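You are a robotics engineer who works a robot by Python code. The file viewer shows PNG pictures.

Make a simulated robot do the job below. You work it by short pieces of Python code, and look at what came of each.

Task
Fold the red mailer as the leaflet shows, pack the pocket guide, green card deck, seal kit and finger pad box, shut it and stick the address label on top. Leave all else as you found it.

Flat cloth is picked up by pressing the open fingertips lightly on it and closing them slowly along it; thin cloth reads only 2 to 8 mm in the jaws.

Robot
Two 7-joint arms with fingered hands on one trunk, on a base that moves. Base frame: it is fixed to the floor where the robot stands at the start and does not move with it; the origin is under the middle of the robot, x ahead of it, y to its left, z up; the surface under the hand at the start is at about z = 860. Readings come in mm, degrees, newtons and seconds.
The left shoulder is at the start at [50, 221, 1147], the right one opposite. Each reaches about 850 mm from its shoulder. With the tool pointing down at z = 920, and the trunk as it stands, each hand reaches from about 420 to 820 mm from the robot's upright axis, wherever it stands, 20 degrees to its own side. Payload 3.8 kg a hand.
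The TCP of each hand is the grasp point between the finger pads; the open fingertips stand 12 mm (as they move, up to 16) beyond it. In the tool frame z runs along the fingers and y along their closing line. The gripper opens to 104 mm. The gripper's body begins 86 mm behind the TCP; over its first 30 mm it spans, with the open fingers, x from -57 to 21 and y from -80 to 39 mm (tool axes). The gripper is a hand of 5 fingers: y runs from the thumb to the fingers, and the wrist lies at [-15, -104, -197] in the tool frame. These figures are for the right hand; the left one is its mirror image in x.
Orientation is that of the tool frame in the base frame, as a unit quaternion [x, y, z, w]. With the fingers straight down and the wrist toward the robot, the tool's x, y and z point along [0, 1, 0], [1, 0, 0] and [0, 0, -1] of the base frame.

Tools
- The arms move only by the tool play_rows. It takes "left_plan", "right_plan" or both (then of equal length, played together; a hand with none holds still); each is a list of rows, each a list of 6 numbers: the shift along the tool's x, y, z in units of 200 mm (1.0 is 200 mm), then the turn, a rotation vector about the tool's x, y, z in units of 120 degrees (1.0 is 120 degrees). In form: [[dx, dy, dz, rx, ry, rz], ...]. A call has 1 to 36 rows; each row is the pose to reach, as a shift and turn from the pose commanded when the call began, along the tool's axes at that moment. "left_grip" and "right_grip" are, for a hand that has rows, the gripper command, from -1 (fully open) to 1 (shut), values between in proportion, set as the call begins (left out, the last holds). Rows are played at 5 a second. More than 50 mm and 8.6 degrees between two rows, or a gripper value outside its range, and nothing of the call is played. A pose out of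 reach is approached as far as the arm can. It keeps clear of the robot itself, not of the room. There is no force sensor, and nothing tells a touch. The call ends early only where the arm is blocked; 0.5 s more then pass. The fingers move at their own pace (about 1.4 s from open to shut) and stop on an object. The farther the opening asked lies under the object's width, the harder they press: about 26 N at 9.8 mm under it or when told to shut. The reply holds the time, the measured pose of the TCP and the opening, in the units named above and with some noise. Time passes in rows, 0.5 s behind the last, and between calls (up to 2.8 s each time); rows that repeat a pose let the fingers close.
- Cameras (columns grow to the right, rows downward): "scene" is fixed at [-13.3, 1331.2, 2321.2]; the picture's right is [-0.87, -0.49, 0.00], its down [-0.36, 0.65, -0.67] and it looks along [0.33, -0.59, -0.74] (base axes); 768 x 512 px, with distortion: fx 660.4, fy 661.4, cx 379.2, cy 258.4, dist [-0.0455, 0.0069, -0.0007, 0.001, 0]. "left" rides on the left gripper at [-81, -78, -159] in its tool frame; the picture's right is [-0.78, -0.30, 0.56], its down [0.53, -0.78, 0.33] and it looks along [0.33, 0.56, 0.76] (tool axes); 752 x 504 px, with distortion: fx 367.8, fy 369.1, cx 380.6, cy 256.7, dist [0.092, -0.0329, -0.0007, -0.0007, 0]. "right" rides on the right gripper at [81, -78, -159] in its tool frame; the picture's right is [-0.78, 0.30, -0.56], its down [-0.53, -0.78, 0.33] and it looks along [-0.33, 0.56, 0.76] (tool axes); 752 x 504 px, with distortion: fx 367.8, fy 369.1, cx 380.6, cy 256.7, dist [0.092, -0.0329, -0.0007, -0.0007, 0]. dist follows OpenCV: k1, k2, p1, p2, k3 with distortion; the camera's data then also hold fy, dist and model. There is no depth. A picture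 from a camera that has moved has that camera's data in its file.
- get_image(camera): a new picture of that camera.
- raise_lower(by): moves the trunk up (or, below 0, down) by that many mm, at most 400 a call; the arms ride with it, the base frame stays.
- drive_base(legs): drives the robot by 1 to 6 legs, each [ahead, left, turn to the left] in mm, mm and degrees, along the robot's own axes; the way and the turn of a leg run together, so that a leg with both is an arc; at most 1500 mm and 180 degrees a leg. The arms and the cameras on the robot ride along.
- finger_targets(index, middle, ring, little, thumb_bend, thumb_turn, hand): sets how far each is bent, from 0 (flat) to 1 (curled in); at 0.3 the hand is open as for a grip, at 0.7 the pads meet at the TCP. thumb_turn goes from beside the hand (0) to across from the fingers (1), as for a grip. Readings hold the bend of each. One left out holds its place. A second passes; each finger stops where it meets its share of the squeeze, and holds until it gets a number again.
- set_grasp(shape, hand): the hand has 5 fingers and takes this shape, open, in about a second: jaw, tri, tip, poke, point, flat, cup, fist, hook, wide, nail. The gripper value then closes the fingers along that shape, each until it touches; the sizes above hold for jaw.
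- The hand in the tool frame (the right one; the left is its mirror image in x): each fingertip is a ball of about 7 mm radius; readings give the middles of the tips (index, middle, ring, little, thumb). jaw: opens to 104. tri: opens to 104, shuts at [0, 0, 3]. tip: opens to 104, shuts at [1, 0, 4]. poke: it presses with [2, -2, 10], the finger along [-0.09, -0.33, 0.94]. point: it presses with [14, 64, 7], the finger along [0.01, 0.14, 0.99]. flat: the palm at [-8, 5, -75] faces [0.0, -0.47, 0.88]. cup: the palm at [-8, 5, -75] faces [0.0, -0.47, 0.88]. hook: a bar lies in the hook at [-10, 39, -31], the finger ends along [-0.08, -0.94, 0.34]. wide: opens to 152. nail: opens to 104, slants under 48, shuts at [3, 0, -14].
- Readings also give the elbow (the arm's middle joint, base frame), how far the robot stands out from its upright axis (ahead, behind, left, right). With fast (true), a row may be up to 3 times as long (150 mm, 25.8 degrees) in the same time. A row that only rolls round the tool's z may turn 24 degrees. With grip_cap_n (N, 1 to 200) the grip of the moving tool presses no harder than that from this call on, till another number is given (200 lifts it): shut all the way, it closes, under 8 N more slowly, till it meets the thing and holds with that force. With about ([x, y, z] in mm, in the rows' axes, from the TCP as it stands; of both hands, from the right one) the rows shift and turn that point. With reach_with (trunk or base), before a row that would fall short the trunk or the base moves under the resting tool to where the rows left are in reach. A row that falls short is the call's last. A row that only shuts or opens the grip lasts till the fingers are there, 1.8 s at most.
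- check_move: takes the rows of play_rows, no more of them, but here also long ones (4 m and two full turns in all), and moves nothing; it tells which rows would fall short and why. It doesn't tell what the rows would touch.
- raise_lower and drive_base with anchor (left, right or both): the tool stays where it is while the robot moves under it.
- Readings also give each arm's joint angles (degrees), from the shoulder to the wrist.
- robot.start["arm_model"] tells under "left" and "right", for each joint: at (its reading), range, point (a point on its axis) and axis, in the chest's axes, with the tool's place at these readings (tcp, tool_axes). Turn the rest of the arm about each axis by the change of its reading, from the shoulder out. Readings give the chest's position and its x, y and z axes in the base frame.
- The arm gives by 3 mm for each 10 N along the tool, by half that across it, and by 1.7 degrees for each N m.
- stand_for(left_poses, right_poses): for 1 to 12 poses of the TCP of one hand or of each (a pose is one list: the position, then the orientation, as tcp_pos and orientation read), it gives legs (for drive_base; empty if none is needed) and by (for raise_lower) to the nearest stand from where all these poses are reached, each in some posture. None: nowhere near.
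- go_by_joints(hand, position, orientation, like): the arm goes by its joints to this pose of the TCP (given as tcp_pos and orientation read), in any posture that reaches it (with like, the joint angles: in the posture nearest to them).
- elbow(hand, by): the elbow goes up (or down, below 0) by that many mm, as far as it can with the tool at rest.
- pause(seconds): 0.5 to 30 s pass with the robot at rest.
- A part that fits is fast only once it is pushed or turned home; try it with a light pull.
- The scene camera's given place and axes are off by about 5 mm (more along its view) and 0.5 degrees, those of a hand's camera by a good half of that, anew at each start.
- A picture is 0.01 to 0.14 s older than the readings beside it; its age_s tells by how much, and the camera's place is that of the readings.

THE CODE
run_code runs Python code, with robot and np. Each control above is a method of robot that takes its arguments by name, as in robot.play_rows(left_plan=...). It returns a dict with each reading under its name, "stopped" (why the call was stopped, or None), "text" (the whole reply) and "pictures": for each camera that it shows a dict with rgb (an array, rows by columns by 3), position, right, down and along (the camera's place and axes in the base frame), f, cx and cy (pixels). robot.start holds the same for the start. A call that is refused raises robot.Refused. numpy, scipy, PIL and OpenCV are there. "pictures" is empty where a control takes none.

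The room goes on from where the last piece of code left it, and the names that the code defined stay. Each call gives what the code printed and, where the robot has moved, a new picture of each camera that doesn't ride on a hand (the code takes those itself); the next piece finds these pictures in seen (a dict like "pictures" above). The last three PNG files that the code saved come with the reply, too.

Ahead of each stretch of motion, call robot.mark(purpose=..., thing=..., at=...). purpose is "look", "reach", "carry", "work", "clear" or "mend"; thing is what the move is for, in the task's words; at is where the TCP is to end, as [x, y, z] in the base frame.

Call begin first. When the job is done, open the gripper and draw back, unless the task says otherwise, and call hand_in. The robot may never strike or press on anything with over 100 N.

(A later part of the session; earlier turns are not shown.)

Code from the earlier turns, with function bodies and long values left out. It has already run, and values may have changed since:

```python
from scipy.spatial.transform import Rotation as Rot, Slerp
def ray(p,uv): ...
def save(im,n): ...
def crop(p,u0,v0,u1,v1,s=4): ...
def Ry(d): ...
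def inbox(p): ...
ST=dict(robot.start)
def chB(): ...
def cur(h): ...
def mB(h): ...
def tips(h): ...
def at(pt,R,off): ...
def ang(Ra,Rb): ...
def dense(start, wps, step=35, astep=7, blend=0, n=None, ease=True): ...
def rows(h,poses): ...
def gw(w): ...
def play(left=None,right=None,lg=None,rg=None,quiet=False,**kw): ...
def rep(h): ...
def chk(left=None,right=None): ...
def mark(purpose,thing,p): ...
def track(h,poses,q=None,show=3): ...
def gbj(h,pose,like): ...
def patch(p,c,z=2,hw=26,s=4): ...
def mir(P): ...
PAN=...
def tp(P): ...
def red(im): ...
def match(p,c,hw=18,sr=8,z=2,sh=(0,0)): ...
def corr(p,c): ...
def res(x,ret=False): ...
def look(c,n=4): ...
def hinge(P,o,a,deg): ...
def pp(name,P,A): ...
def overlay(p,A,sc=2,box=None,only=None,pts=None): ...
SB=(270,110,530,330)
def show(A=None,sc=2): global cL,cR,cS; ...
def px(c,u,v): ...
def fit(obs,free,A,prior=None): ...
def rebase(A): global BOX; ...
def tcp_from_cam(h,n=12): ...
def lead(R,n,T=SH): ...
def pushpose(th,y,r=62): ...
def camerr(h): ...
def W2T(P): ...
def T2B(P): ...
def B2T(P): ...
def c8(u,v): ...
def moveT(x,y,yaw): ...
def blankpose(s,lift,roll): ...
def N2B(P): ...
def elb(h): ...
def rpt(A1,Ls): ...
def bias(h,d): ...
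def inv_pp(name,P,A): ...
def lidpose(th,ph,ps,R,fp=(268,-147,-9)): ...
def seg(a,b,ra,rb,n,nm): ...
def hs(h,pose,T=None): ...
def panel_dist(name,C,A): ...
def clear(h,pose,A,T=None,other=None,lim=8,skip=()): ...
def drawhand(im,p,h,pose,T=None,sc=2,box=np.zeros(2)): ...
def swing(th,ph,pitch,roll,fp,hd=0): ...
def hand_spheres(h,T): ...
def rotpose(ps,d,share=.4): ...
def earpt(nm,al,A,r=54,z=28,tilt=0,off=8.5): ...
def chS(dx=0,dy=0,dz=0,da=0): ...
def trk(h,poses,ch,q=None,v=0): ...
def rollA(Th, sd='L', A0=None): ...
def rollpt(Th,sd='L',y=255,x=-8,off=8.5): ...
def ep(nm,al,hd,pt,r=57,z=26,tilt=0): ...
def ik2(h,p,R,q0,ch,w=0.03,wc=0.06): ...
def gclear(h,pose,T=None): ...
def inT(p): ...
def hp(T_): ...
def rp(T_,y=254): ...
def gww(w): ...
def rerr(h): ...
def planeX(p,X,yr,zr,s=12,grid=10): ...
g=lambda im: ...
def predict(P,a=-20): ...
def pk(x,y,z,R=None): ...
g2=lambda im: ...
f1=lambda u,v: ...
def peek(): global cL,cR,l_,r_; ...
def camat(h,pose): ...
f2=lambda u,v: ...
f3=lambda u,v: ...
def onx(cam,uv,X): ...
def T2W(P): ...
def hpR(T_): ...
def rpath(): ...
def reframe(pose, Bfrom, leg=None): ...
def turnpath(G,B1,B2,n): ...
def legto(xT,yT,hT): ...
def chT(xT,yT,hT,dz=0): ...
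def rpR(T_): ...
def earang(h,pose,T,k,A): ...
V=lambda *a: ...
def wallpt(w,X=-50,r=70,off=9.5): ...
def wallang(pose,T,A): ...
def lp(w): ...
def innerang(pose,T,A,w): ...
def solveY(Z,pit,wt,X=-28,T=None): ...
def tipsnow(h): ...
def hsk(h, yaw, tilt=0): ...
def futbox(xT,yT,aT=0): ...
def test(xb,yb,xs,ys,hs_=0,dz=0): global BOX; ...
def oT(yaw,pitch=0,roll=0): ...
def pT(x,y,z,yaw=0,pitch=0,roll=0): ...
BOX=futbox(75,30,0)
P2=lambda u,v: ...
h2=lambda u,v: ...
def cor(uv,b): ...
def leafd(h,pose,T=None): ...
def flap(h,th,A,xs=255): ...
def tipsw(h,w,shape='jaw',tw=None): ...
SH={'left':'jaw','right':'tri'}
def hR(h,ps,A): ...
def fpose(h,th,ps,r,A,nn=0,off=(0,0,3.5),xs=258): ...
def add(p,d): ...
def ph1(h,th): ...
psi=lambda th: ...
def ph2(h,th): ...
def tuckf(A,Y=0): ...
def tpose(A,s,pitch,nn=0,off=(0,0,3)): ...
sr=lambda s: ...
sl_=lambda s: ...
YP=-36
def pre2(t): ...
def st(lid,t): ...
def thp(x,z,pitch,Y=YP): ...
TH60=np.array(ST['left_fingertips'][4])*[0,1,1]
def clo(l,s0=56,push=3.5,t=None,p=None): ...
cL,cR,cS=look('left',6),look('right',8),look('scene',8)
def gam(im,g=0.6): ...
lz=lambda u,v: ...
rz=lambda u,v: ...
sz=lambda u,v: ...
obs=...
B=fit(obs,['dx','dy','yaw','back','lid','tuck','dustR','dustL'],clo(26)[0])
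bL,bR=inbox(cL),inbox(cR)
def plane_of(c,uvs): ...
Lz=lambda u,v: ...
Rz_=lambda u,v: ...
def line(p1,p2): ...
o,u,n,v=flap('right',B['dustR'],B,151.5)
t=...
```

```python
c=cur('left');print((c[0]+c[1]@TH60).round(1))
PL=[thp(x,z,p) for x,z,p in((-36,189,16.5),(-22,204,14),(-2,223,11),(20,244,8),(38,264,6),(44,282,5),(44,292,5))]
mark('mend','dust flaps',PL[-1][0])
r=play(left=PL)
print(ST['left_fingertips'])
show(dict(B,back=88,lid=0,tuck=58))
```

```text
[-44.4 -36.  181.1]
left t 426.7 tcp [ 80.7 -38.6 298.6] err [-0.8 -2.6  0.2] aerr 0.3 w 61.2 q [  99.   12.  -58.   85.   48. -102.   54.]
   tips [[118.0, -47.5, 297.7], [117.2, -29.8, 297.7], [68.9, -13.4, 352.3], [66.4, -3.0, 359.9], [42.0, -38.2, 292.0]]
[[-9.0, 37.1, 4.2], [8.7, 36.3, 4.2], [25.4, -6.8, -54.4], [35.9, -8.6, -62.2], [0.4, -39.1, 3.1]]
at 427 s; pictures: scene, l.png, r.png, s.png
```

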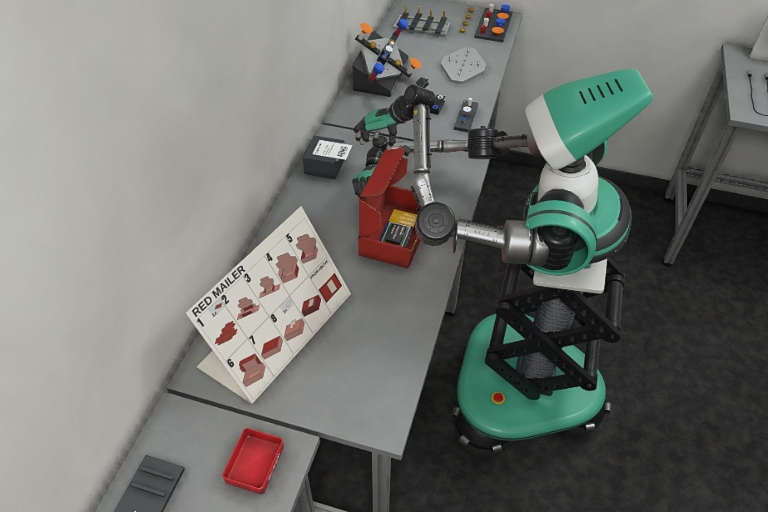

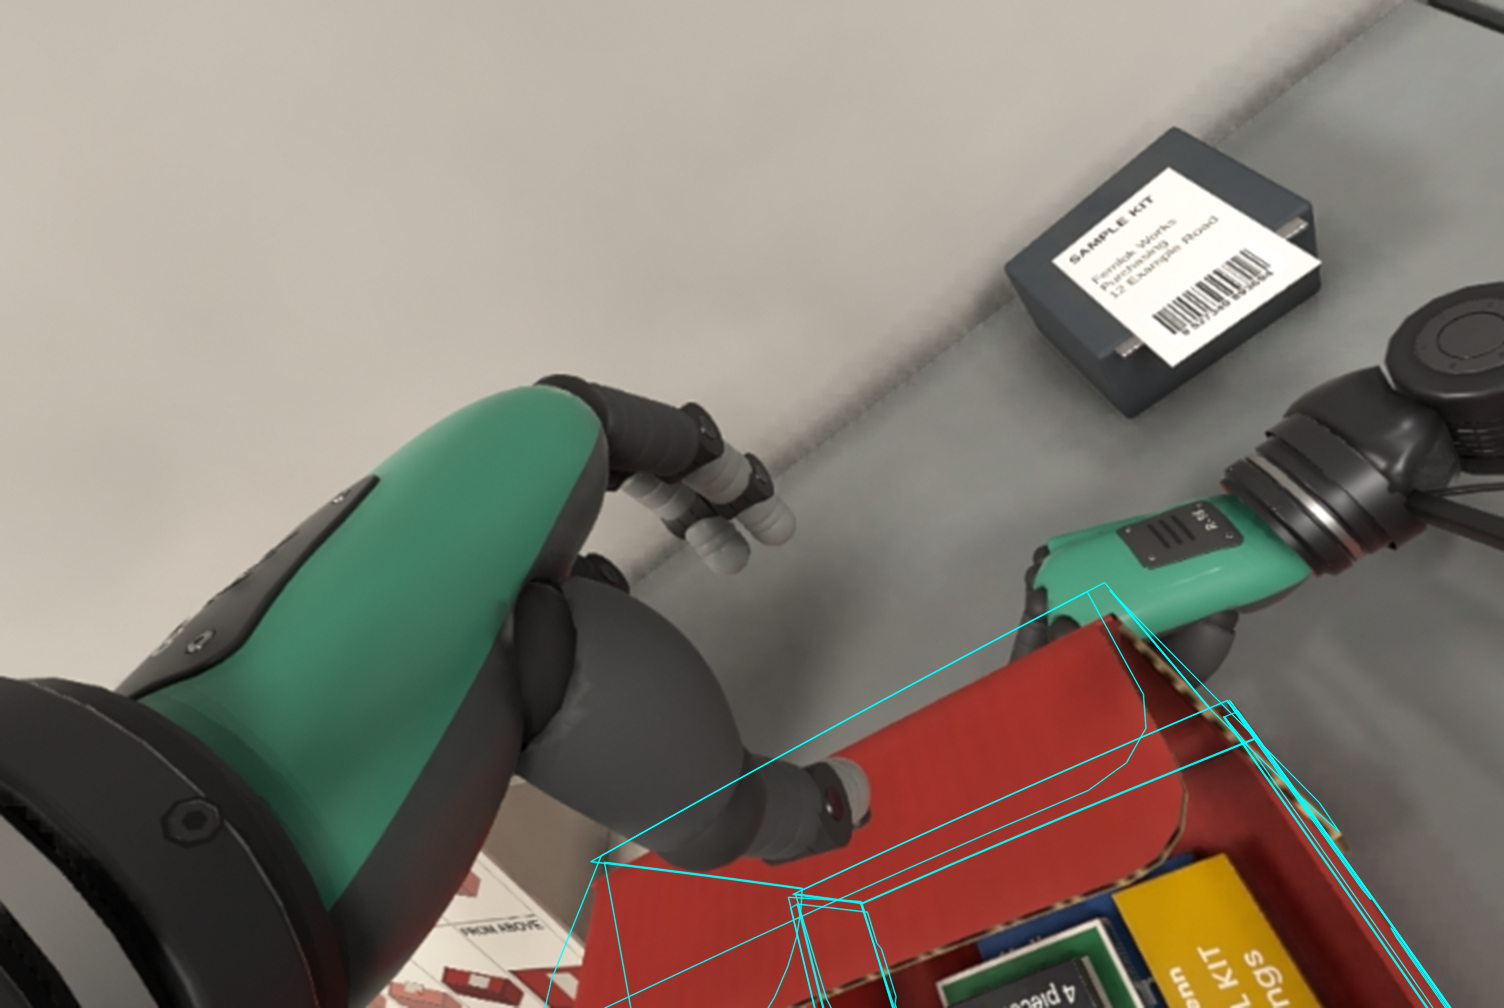

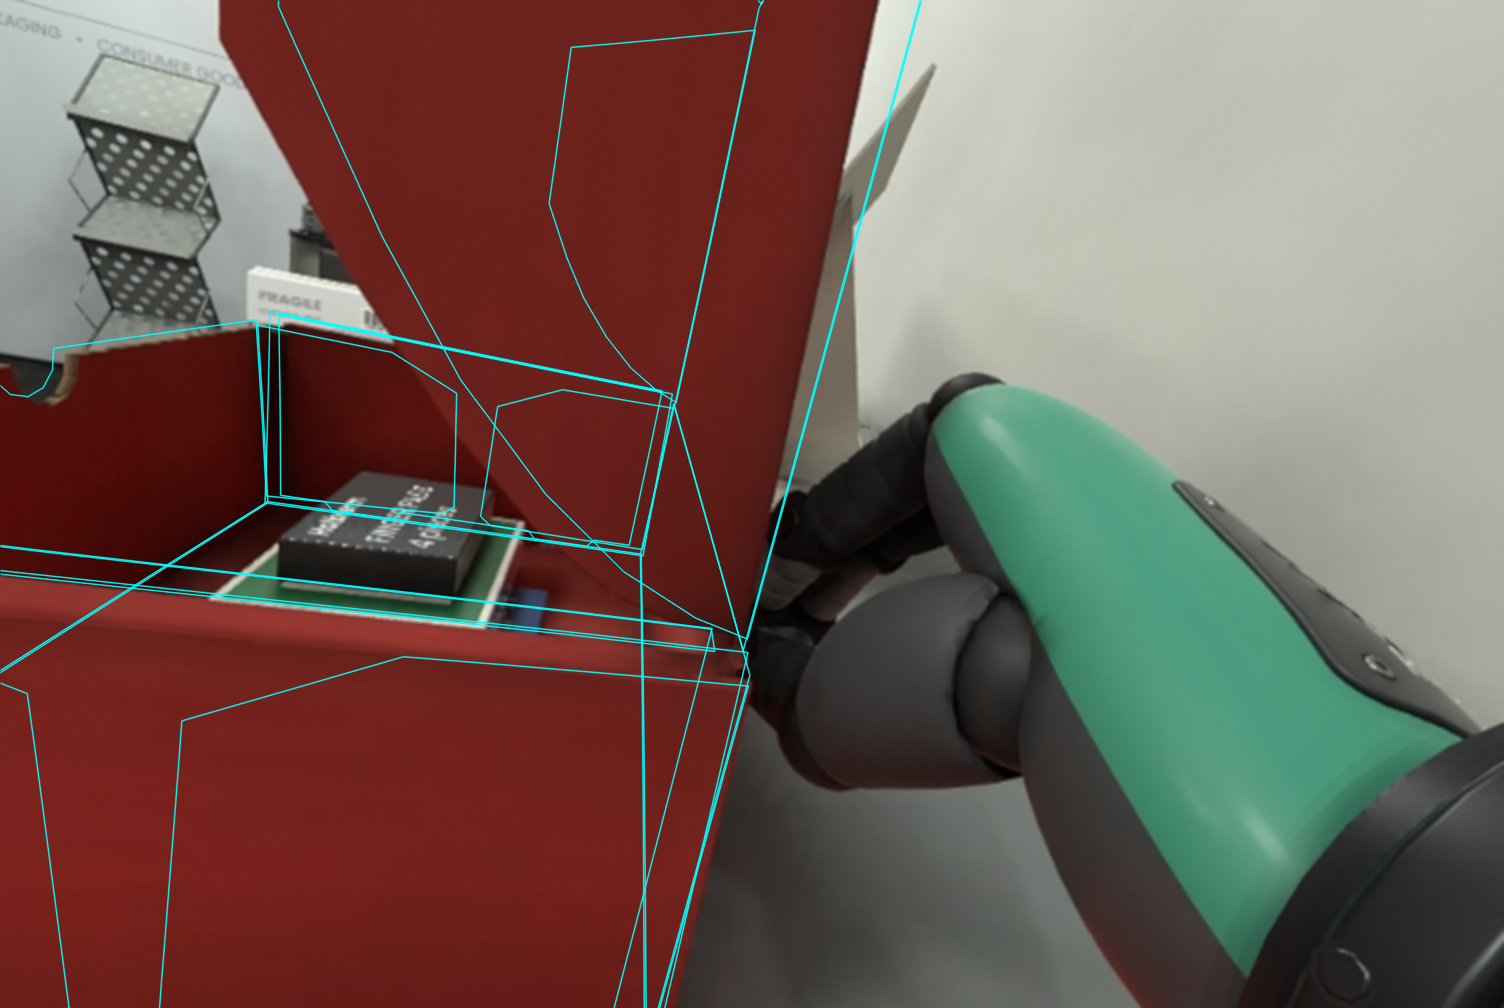

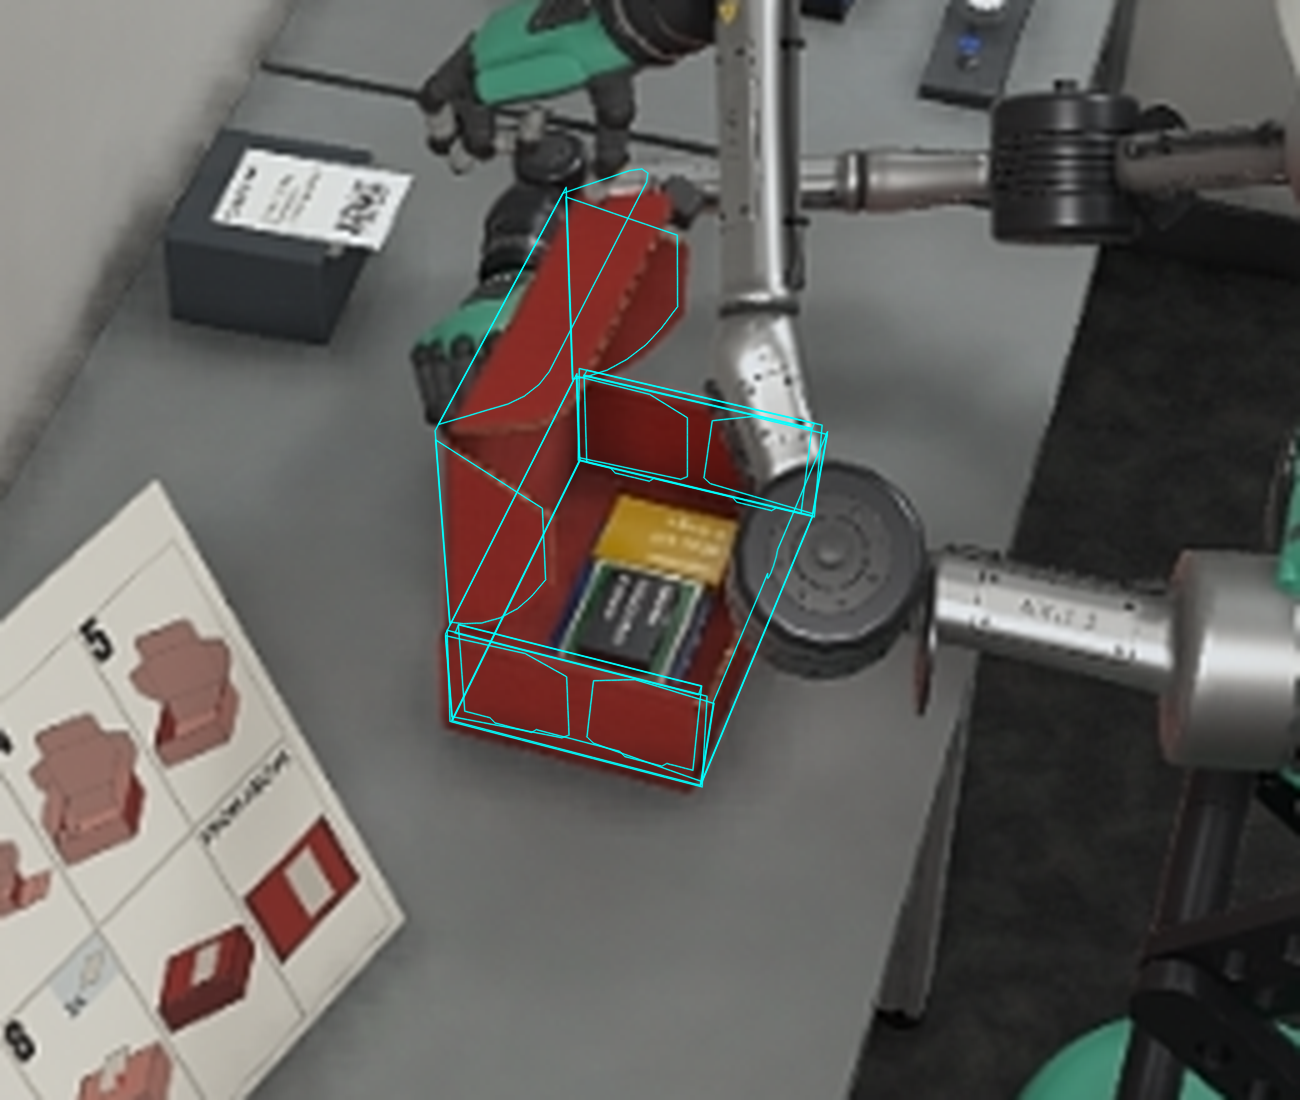

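```python
obs=[('l','lid',(303,-110.5),(1113,617)),('l','tuck',[(372,-80),(372,80)],(900,968)),('l','tuck',[(372,-80),(372,80)],(1080,896)),('l','lid',[(303,-80),(303,80)],(900,720)),
('l','dustR',(273,-176.5),(1340,836)),('r','lid',[(160,-110.5),(290,-110.5)],(878,5)),('r','lid',[(160,-110.5),(290,-110.5)],(765,560)),('r','front',(-152,10.5),(77,353)),('r','dustR',(213,-176.5),(220,38)),
('s','base',(-77.5,123),(692,792)),('s','base',(77.5,123),(444,724)),('s','lid',(303,110.5),(443,437)),('s','tuck',[(372,-80),(372,80)],(620,310)),('s','dustL',(273,176.5),(552,517))]
B=fit(obs,['dx','dy','yaw','back','lid','tuck','dustR','dustL'],dict(B,back=89,lid=3,tuck=68))
save(overlay(cL,B,2),'l');save(overlay(cR,B,2),'r');save(overlay(cS,B,5,SB),'s')
```

```text
{'dx': 3.2, 'dy': 0.1, 'yaw': 0.1, 'back': 94.0, 'lid': -4.2, 'tuck': 72.5, 'dustR': 78.4, 'dustL': 78.1} res [ 1.4 -6.7 -0.4  0.2 -1.8 -0.  -4.5  2.1  9.5 -0.3 -0.6  0.2 17.  -0.3 -0.6 -0.5  0.1  0.9 -0.5  0.5 -0.1 -0.1]
at 427 s; pictures: l.png, r.png, s.png
```

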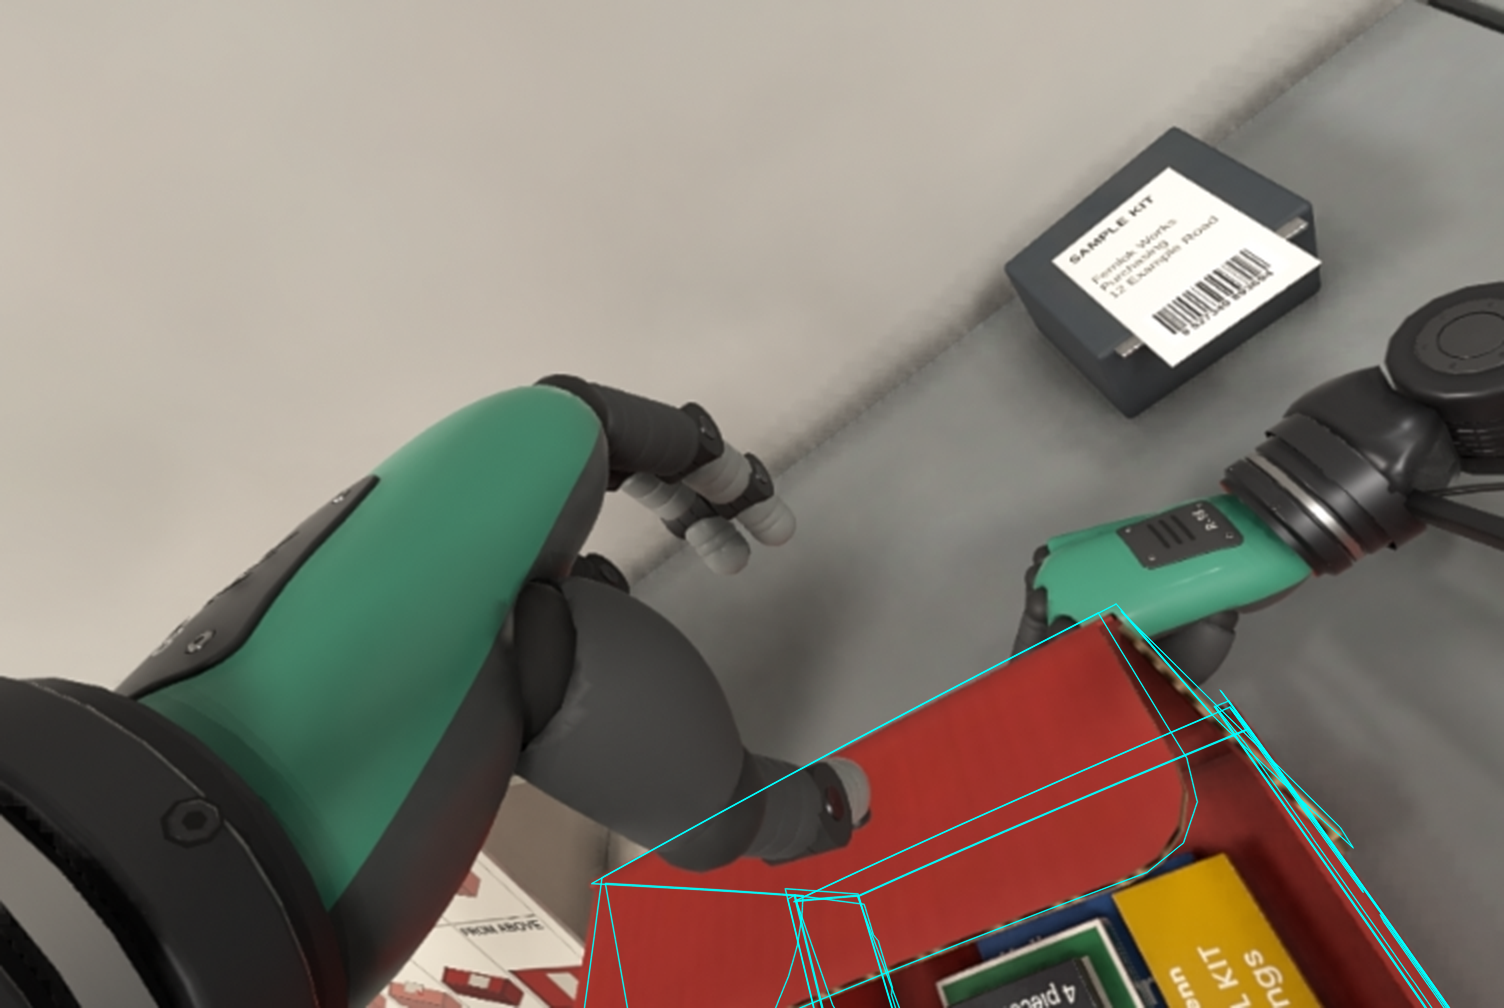

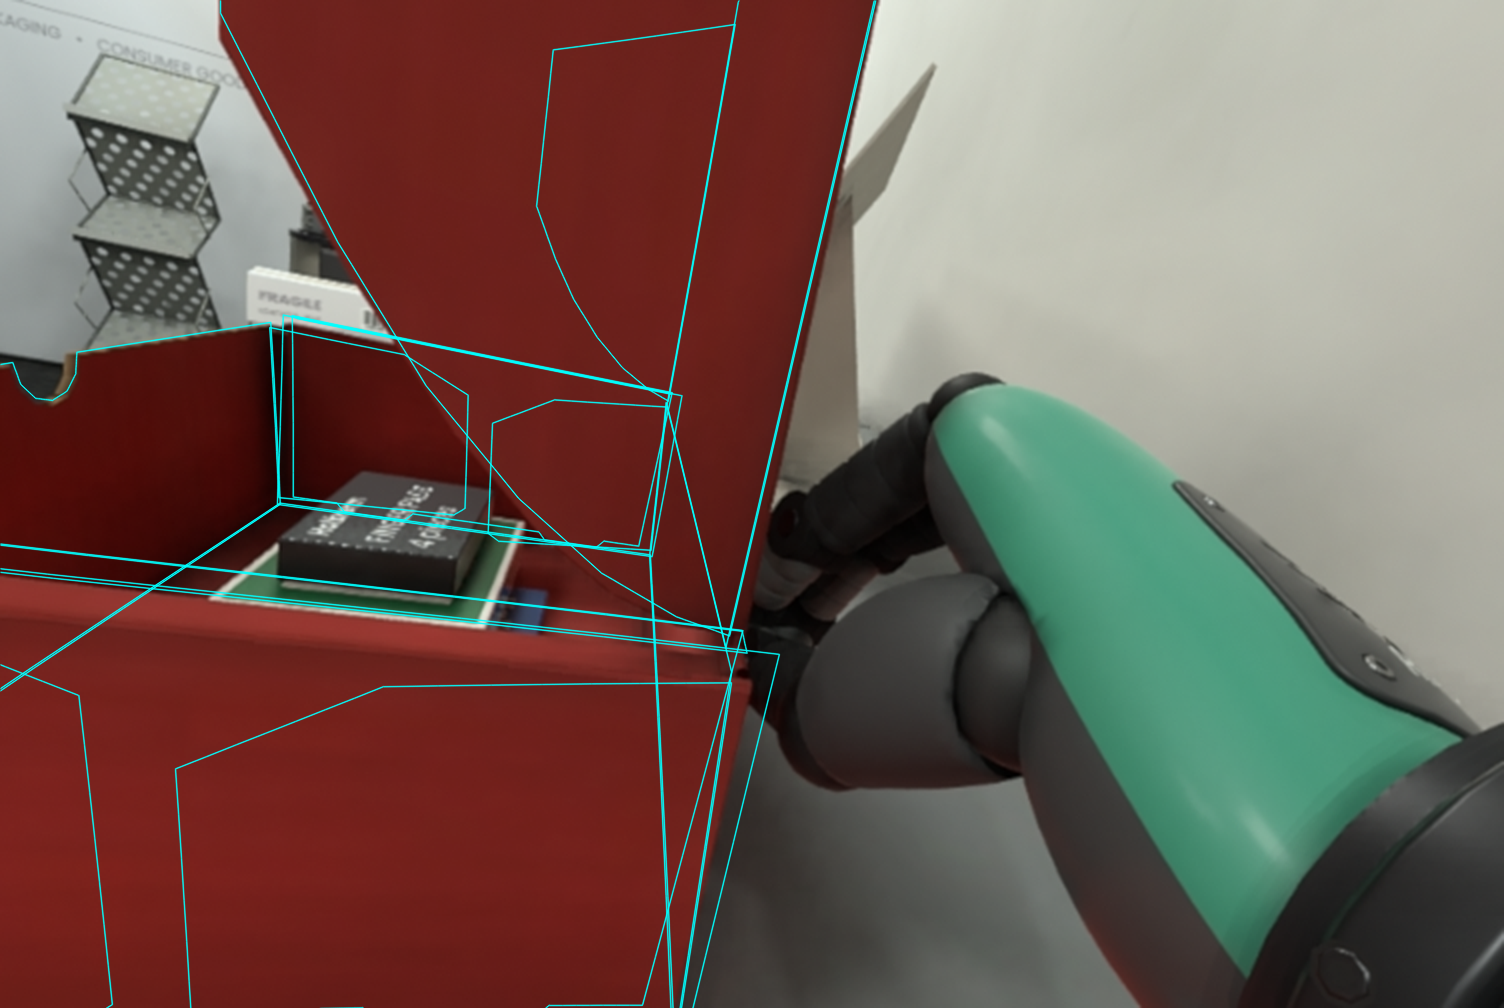

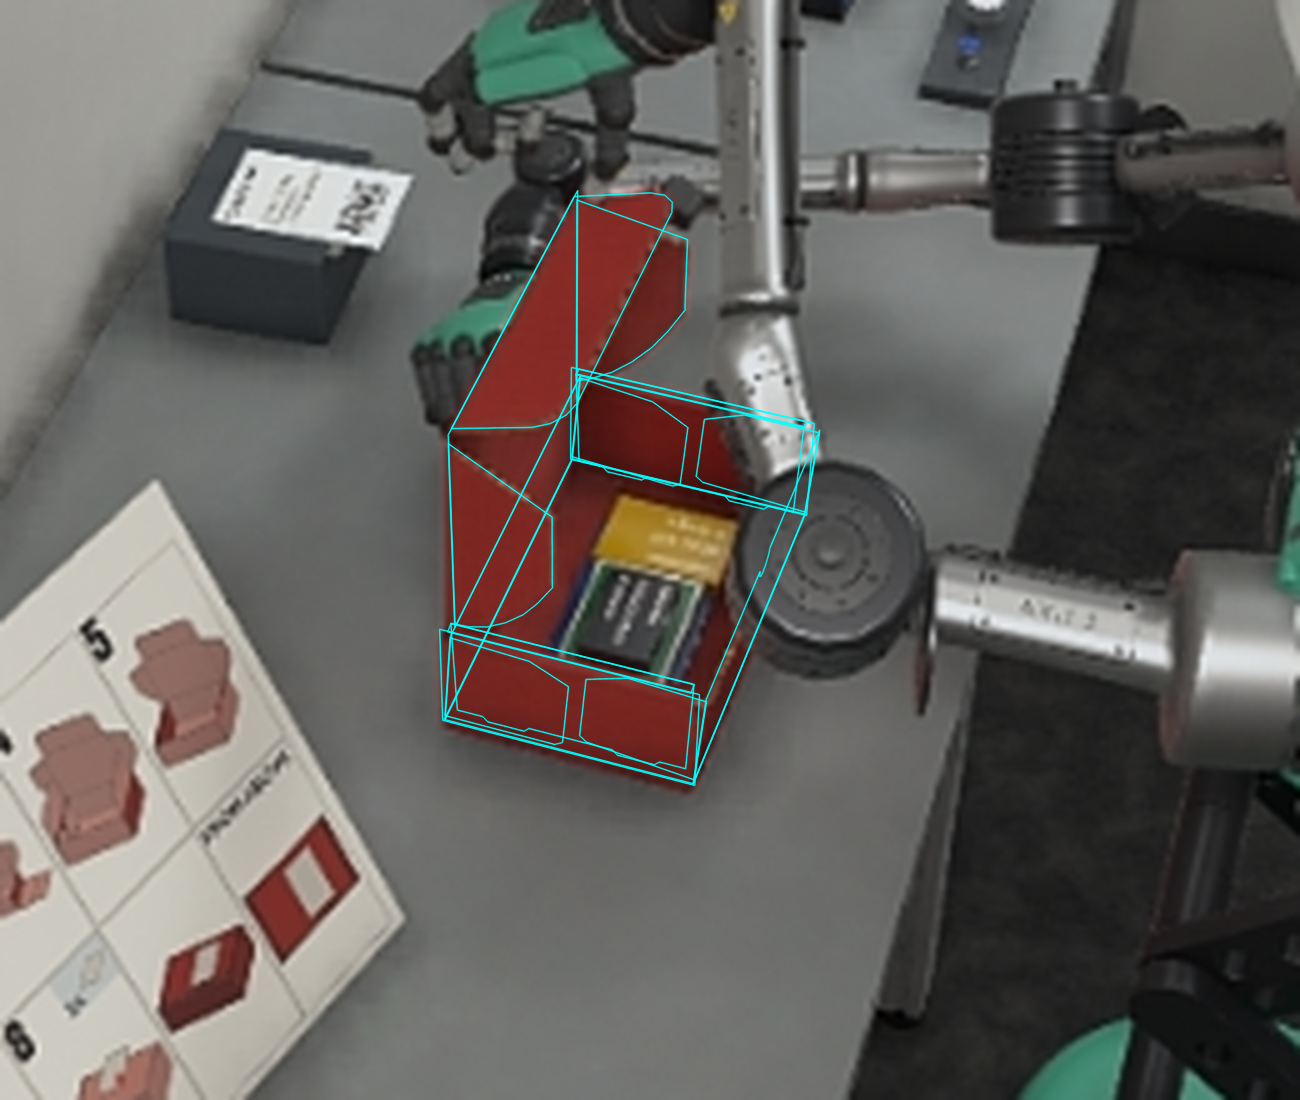

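```python
A=rebase(dict(B,dx=2.0,dy=0.5,back=91.5,lid=-1.0,dustL=80,dustR=79));A['dz']=0.5
WW=46;YF=WW/2+7.5
def ph3(h,th,A,nn=-7):
    o,u,n,v=flap(h,th,A,256);r_=54-7*np.radians(max(th,79)-79)
    return at(o+r_*u+nn*n,Ry(9)@hsk(h,33 if h=='right' else -33),(0,YF,4))
TW={h:tipsw(h,WW,'tri') for h in SH}
for th in(66,80,100,120,135):
    Bq=dict(A,dustL=max(th,79),dustR=max(th,79));a,b=ph3('left',th,A),ph3('right',th,A)
    print(th,a[0].round(),clear('left',a,Bq,TW['left'],other=hs('right',b,TW['right']),lim=10))
e=ph3('left',66,A);c=cur('left');slL=Slerp([0,1],Rot.from_matrix([c[1],e[1]]))
WL=[(V(78,30,318),sl_(.12)),(V(66,115,305),sl_(.42)),(V(42,162,245),sl_(.75)),(V(26,150,198),sl_(.97)),e]
e=ph3('right',66,A);c=cur('right');slR=Slerp([0,1],Rot.from_matrix([c[1],e[1]]))
WR=[(V(112,-75,55),c[1]),(V(114,-165,88),sr(.1)),(V(66,-205,145),sr(.55)),(V(24,-165,180),sr(.93)),e]
PR=dense(c,WR,step=38,astep=7.6,blend=0.6);PL=dense(cur('left'),WL,step=38,astep=7.6,blend=0.6,n=len(PR))
print(len(PL),[max(ang(a[1],b[1]) for a,b in zip(P_,P_[1:])) for P_ in(PL,PR)],[max(np.linalg.norm(a[0]-b[0]) for a,b in zip(P_,P_[1:])) for P_ in(PL,PR)])
for i,(a,b) in enumerate(zip(PL,PR)):
    c1,c2=clear('left',a,A,TW['left'],lim=8),clear('right',b,A,tipsw('right',min(WW,13*i),'tri'),lim=8)
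    if c1 or c2:print(i,a[0].round(),c1,b[0].round(),c2)
print(min(leafd('left',a,TW['left']) for a in PL))
for h,P_ in(('left',PL),('right',PR)):
    Q,E=trk(h,P_+[ph3(h,t,A) for t in range(75,136,10)],chB());print(h,E.max().round(1),Q[-8].round(),Q[-1].round(),Q[:,3].max())
chk(left=PL+[ph3('left',t,A) for t in range(75,136,10)],right=PR+[ph3('right',t,A) for t in range(75,136,10)])
```

```text
BOX {'o': array([633.36,  90.84, 860.  ]), 'a': np.float64(10.788482105961535)}
66 [  8. 115. 182.] {'middleT>dustL-': 9}
80 [  3. 103. 182.] {'indexT>dustL-': -2, 'middleT>dustL-': -3}
100 [  3.  85. 182.] {'indexT>dustL-': -2, 'middleT>dustL-': -2}
120 [  9.  69. 182.] {'indexT>dustL-': -3, 'middleT>dustL-': -2}
135 [ 17.  59. 182.] {'indexT>dustL-': -3, 'middleT>dustL-': -1}
20 [np.float64(5.545972462090515), np.float64(7.2203547703794655)] [np.float64(27.729862310452475), np.float64(36.01740336485295)]
16 [ 30. 153. 210.] {'thumbT>dustL-': 3} [  31. -172.  174.] {}
17 [ 24. 145. 198.] {'thumbM>dustL-': 5, 'thumbT>dustL+': -3} [  24. -161.  179.] {'thumbT>dustR-': 3}
(104, 'middleM')
left 4.6 [ 12.  37. -24. 142. -19. -65. 139.] [ 18.  26. -34. 138. -27. -70. 136.] 141.99999999999997
right 0.0 [ 16.  22. -37. 139. -35. -75. 135.] [ 21.  13. -44. 132. -42. -77. 135.] 140.4115917053834
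every row is in reach
left fingertips at the last pose, as now bent (base frame): [[659.0, 184.0, 1048.0], [656.0, 183.0, 1030.0], [583.0, 164.0, 1025.0], [575.0, 166.0, 1016.0], [629.0, 113.0, 1045.0]]
right fingertips at the last pose, as now bent (base frame): [[667.0, 36.0, 1050.0], [663.0, 35.0, 1033.0], [610.0, -9.0, 1026.0], [604.0, -12.0, 1015.0], [664.0, 33.0, 1042.0]]
at 427 s; pictures: scene
```

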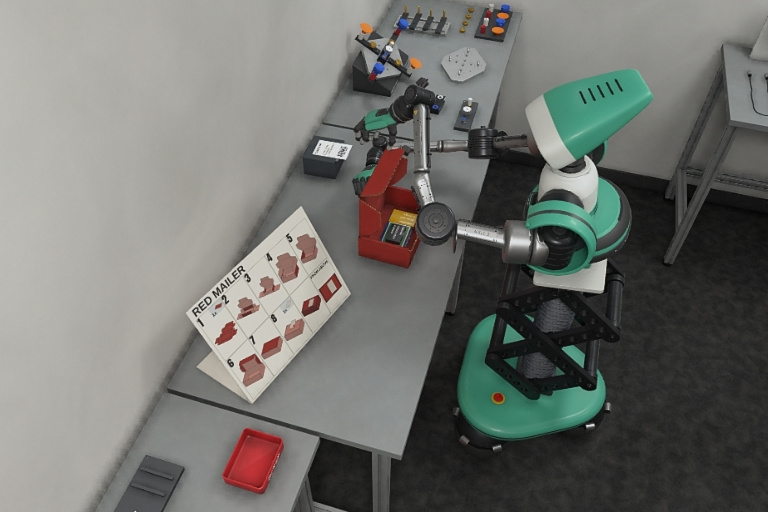

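```python
def ph3(h,th,A,nn=-7):
    o,u,n,v=flap(h,th,A,256);r_=54-7*np.radians(max(th,79)-79)
    return at(o+r_*u+nn*n,Ry(-2)@hsk(h,33 if h=='right' else -33),(0,YF,4))
e=ph3('left',66,A);c=cur('left');slL=Slerp([0,1],Rot.from_matrix([c[1],e[1]]))
WL=[(V(78,30,318),sl_(.12)),(V(66,120,305),sl_(.42)),(V(40,178,240),sl_(.78)),(V(12,164,192),sl_(.99)),(V(5,135,183),e[1]),e]
e=ph3('right',66,A);c=cur('right');slR=Slerp([0,1],Rot.from_matrix([c[1],e[1]]))
WR=[(V(112,-75,55),c[1]),(V(114,-165,88),sr(.1)),(V(60,-210,145),sr(.58)),(V(12,-168,178),sr(.98)),(V(5,-136,181),e[1]),e]
PR=dense(c,WR,step=38,astep=7.8,blend=0.5);PL=dense(cur('left'),WL,step=38,astep=7.6,blend=0.5,n=len(PR))
print(len(PL),[max(ang(a[1],b[1]) for a,b in zip(P_,P_[1:])) for P_ in(PL,PR)],[max(np.linalg.norm(a[0]-b[0]) for a,b in zip(P_,P_[1:])) for P_ in(PL,PR)])
ok=True
for P_,h in((PL,'left'),(PR,'right')):
    for i,p in enumerate(dense(P_[0],P_[1:],step=6,ease=False)):
        c1=clear(h,p,A,TW[h] if h=='left' or i>12 else None,lim=6)
        if c1 and i>3:print(h,i,p[0].round(),c1);ok&=min(c1.values())>3
for h,P_ in(('left',PL),('right',PR)):
    Q,E=trk(h,P_+[ph3(h,t,A) for t in range(75,136,10)],chB());print(h,E.max().round(1),Q[-8].round(),Q[-1].round(),Q[:,3].max());ok&=E.max()<2
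print(ok)
if ok:
    mark('mend','dust flaps',ph3('left',134,A)[0])
    r=play(left=PL,right=PR,lg=gw(WW),rg=gw(WW))
    print(ST['left_fingertips'],ST['right_fingertips'])
    show(A)
```

```text
20 [np.float64(5.941436988700579), np.float64(7.396504422738943)] [np.float64(29.707184943502824), np.float64(36.010647466345546)]
left 48 [ 13. 159. 194.] {'thumbT>dustL-': 6}
left 49 [ 10. 155. 190.] {'thumbT>dustL-': 6}
left 50 [ 10. 149. 188.] {'thumbT>dustL+': 6}
left 0.0 [ -4.  15. -15. 139. -32. -39. 127.] [ -0.   6. -24. 134. -43. -41. 126.] 140.19964790786997
right 0.0 [ -5.   1. -26. 136. -52. -42. 127.] [ -1.  -7. -33. 128. -63. -43. 130.] 138.70857129610795
True
left t 431.1 tcp [  7.5 113.7 179.9] err [-0.7 -1.8  1.3] aerr 0.4 w 46.3 q [  1.  27. -20. 139. -36. -47. 140.]
   tips [[27.2, 136.0, 190.0], [28.2, 136.6, 172.0], [-41.0, 137.4, 152.9], [-48.2, 140.1, 142.1], [-6.1, 85.6, 178.9]]
right t 431.1 tcp [   9.8 -118.1  179. ] err [ 1.6 -2.6  0.4] aerr 0.4 w 46.2 q [  1.  10. -29. 136. -52. -50. 134.]
   tips [[29.0, -140.8, 189.2], [30.2, -140.9, 170.6], [-39.6, -141.7, 151.8], [-45.2, -144.9, 141.3], [-4.4, -90.5, 178.1]]
[[-9.3, 29.6, 4.8], [8.7, 30.3, 4.8], [25.4, -6.8, -54.4], [35.9, -8.6, -62.2], [0.4, -31.0, 3.6]] [[9.6, 29.7, 4.0], [-9.0, 30.1, 4.6], [-25.8, -7.4, -55.0], [-36.1, -7.9, -61.7], [-0.4, -30.9, 3.0]]
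at 431 s; pictures: scene, l.png, r.png, s.png
```

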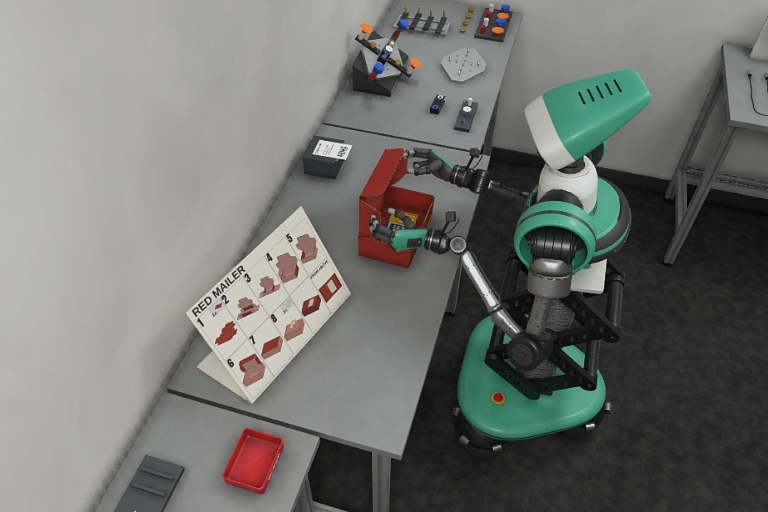

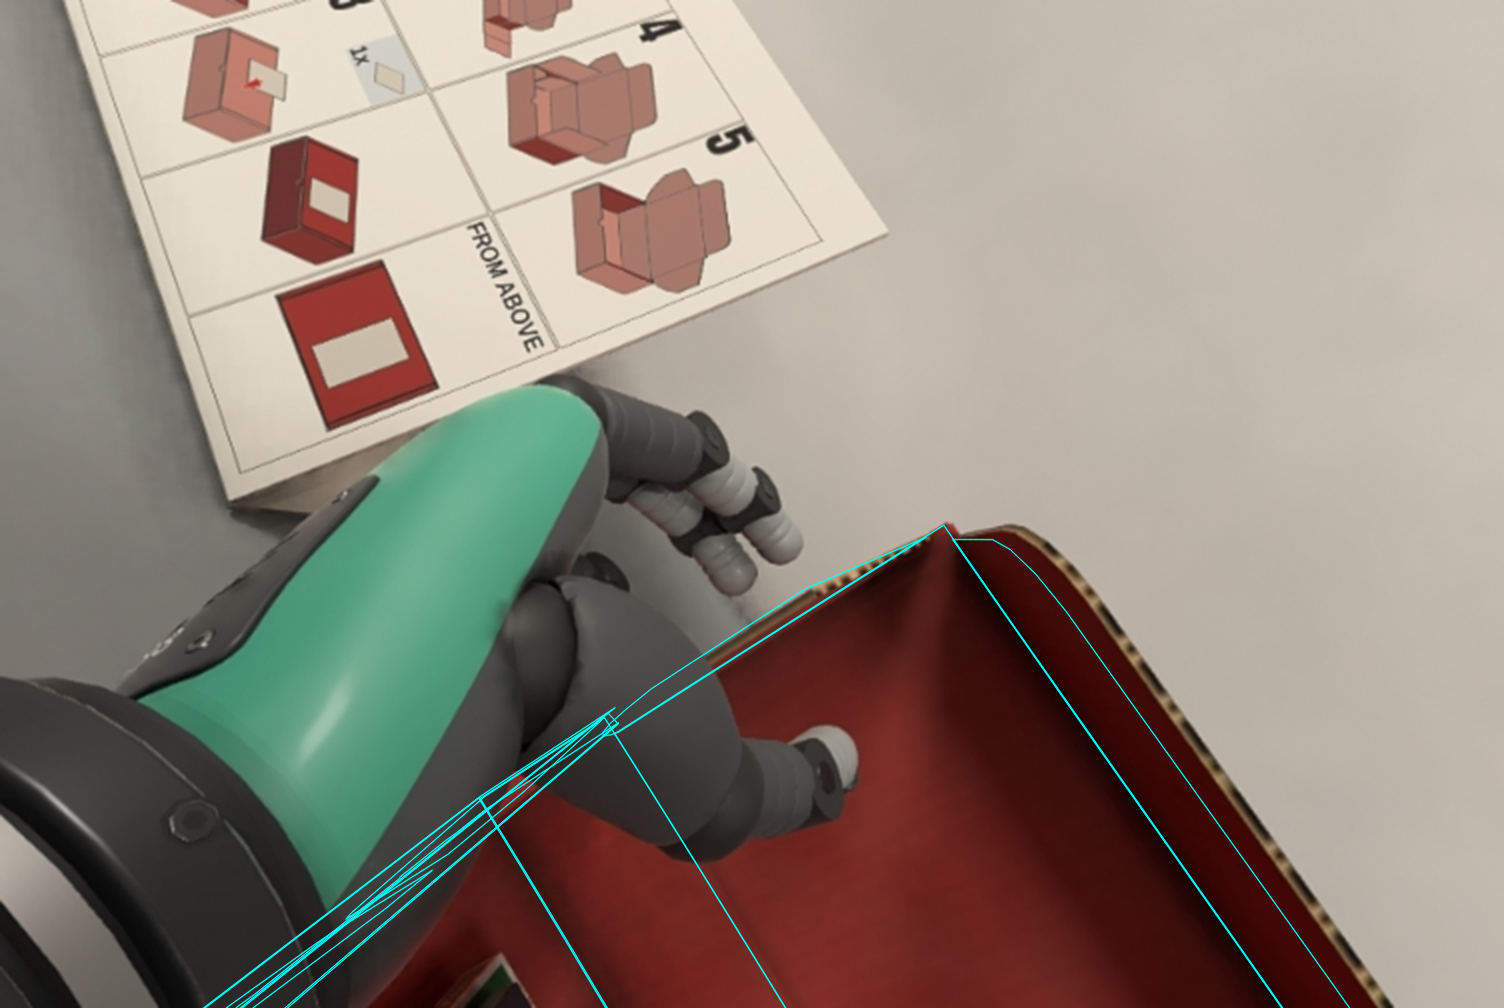

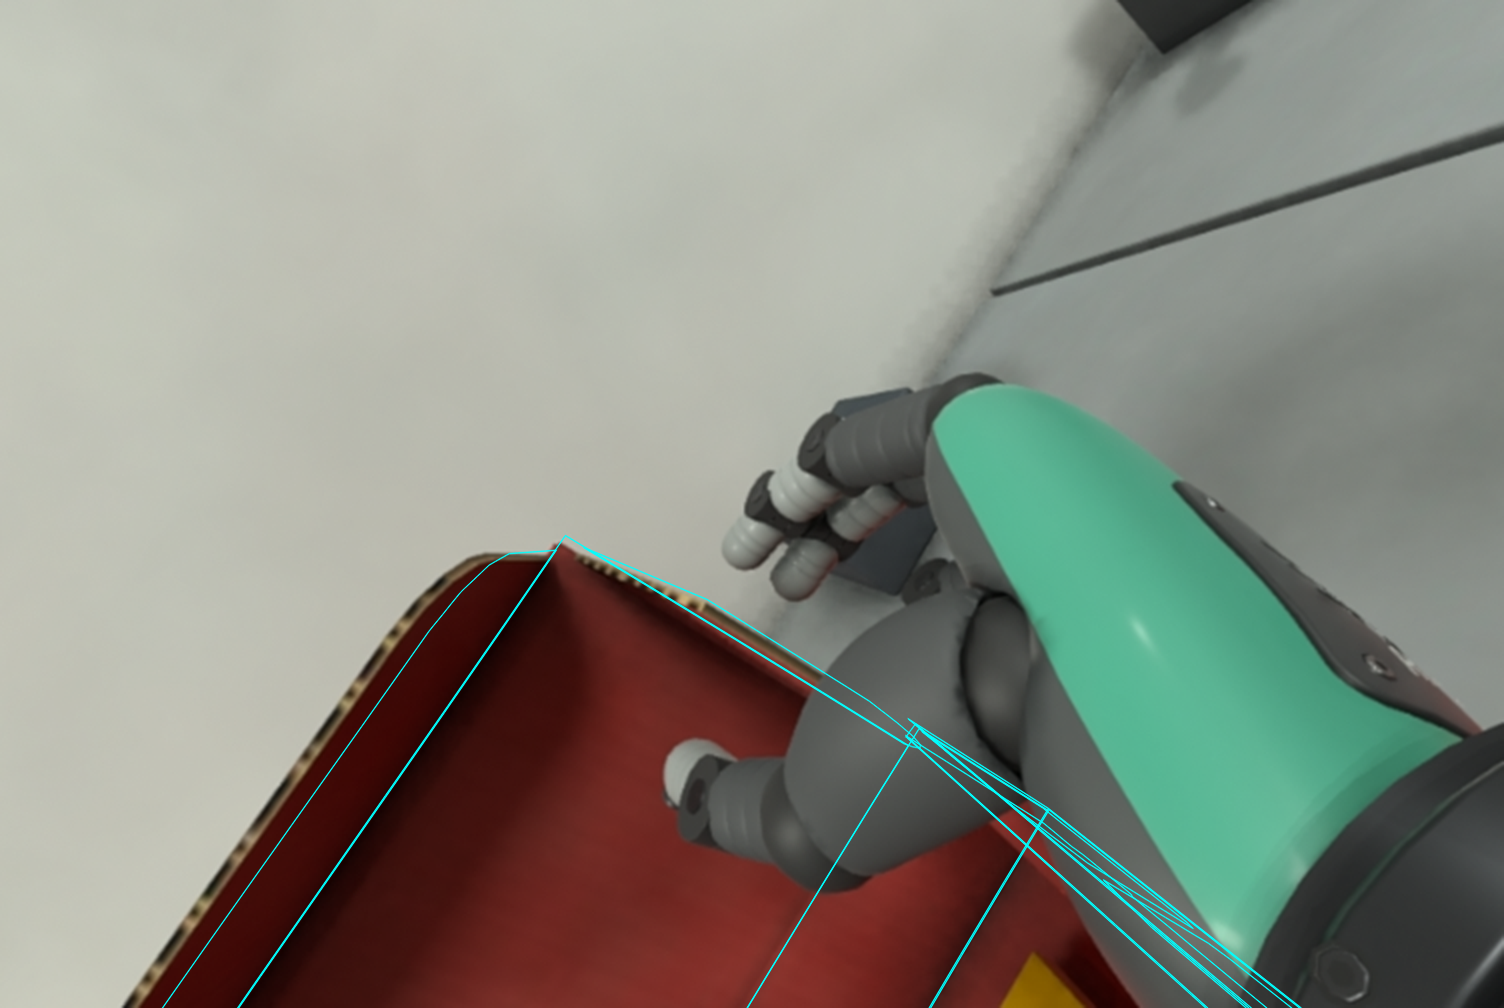

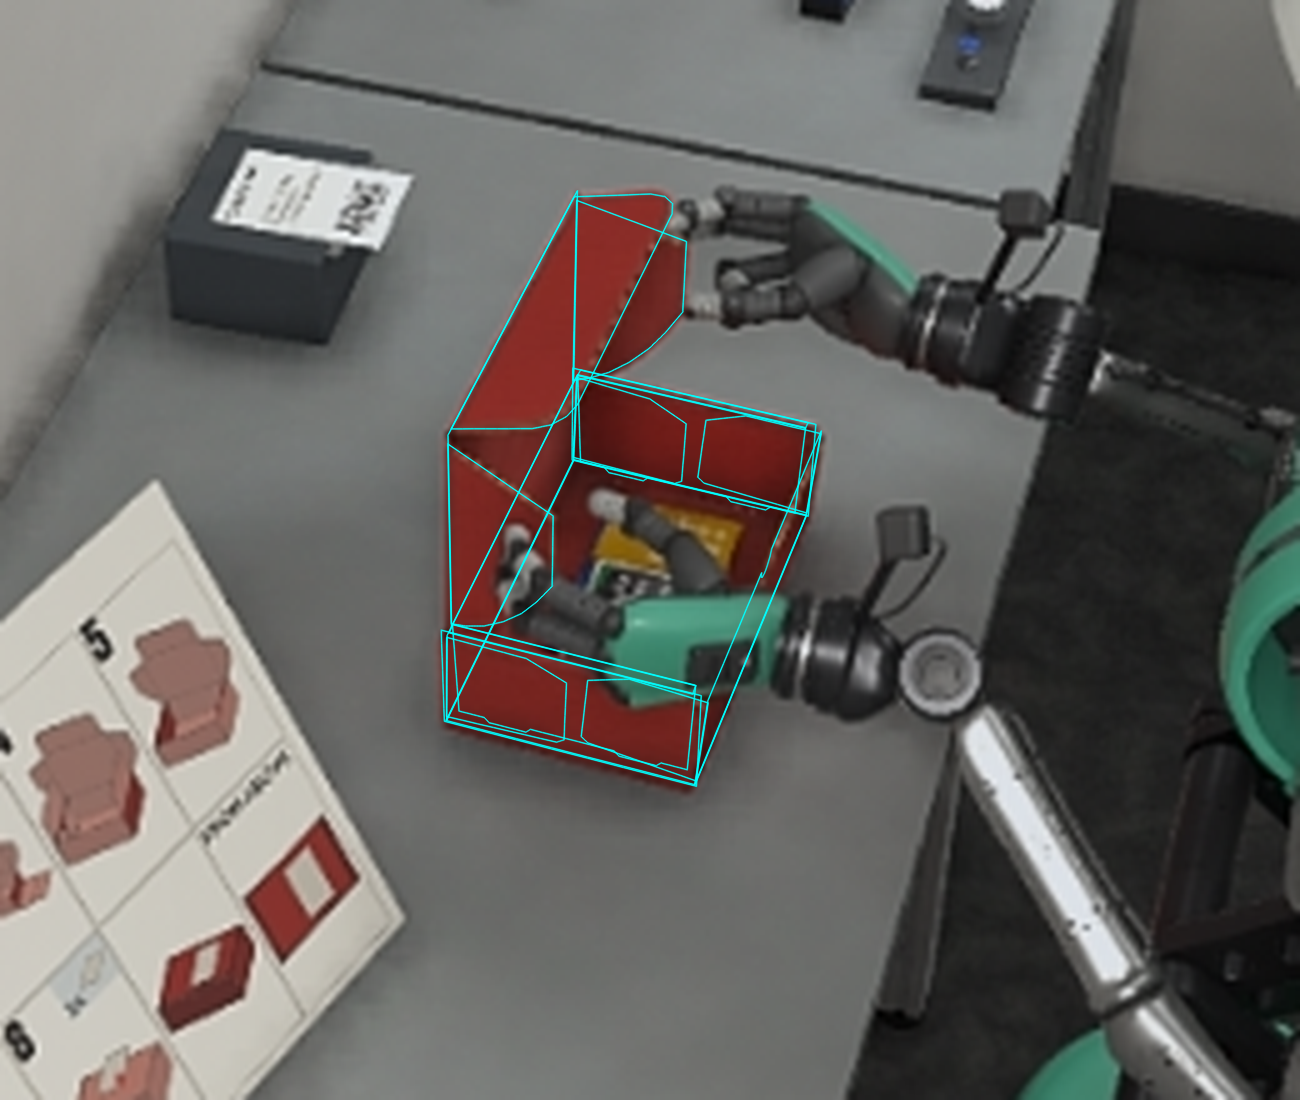

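```python
import inspect
print(A); print(BOX)
show(A)
```

```text
{'front': np.float64(86.04190628227644), 'back': 91.5, 'lid': -1.0, 'tuck': np.float64(72.45402312698725), 'dustL': 80, 'dustR': 79, 'earBL': 93, 'earBR': 90, 'earFL': 93, 'earFR': 90, 'sideL': 90, 'sideR': 90, 'stripL': 78, 'stripR': 85, 'innerL': 102, 'innerR': 95, 'tx': 0, 'ty': 0, 'dz': 0.5}
{'o': array([633.36,  90.84, 860.  ]), 'a': np.float64(10.788482105961535)}
at 431 s; pictures: l.png, r.png, s.png
```

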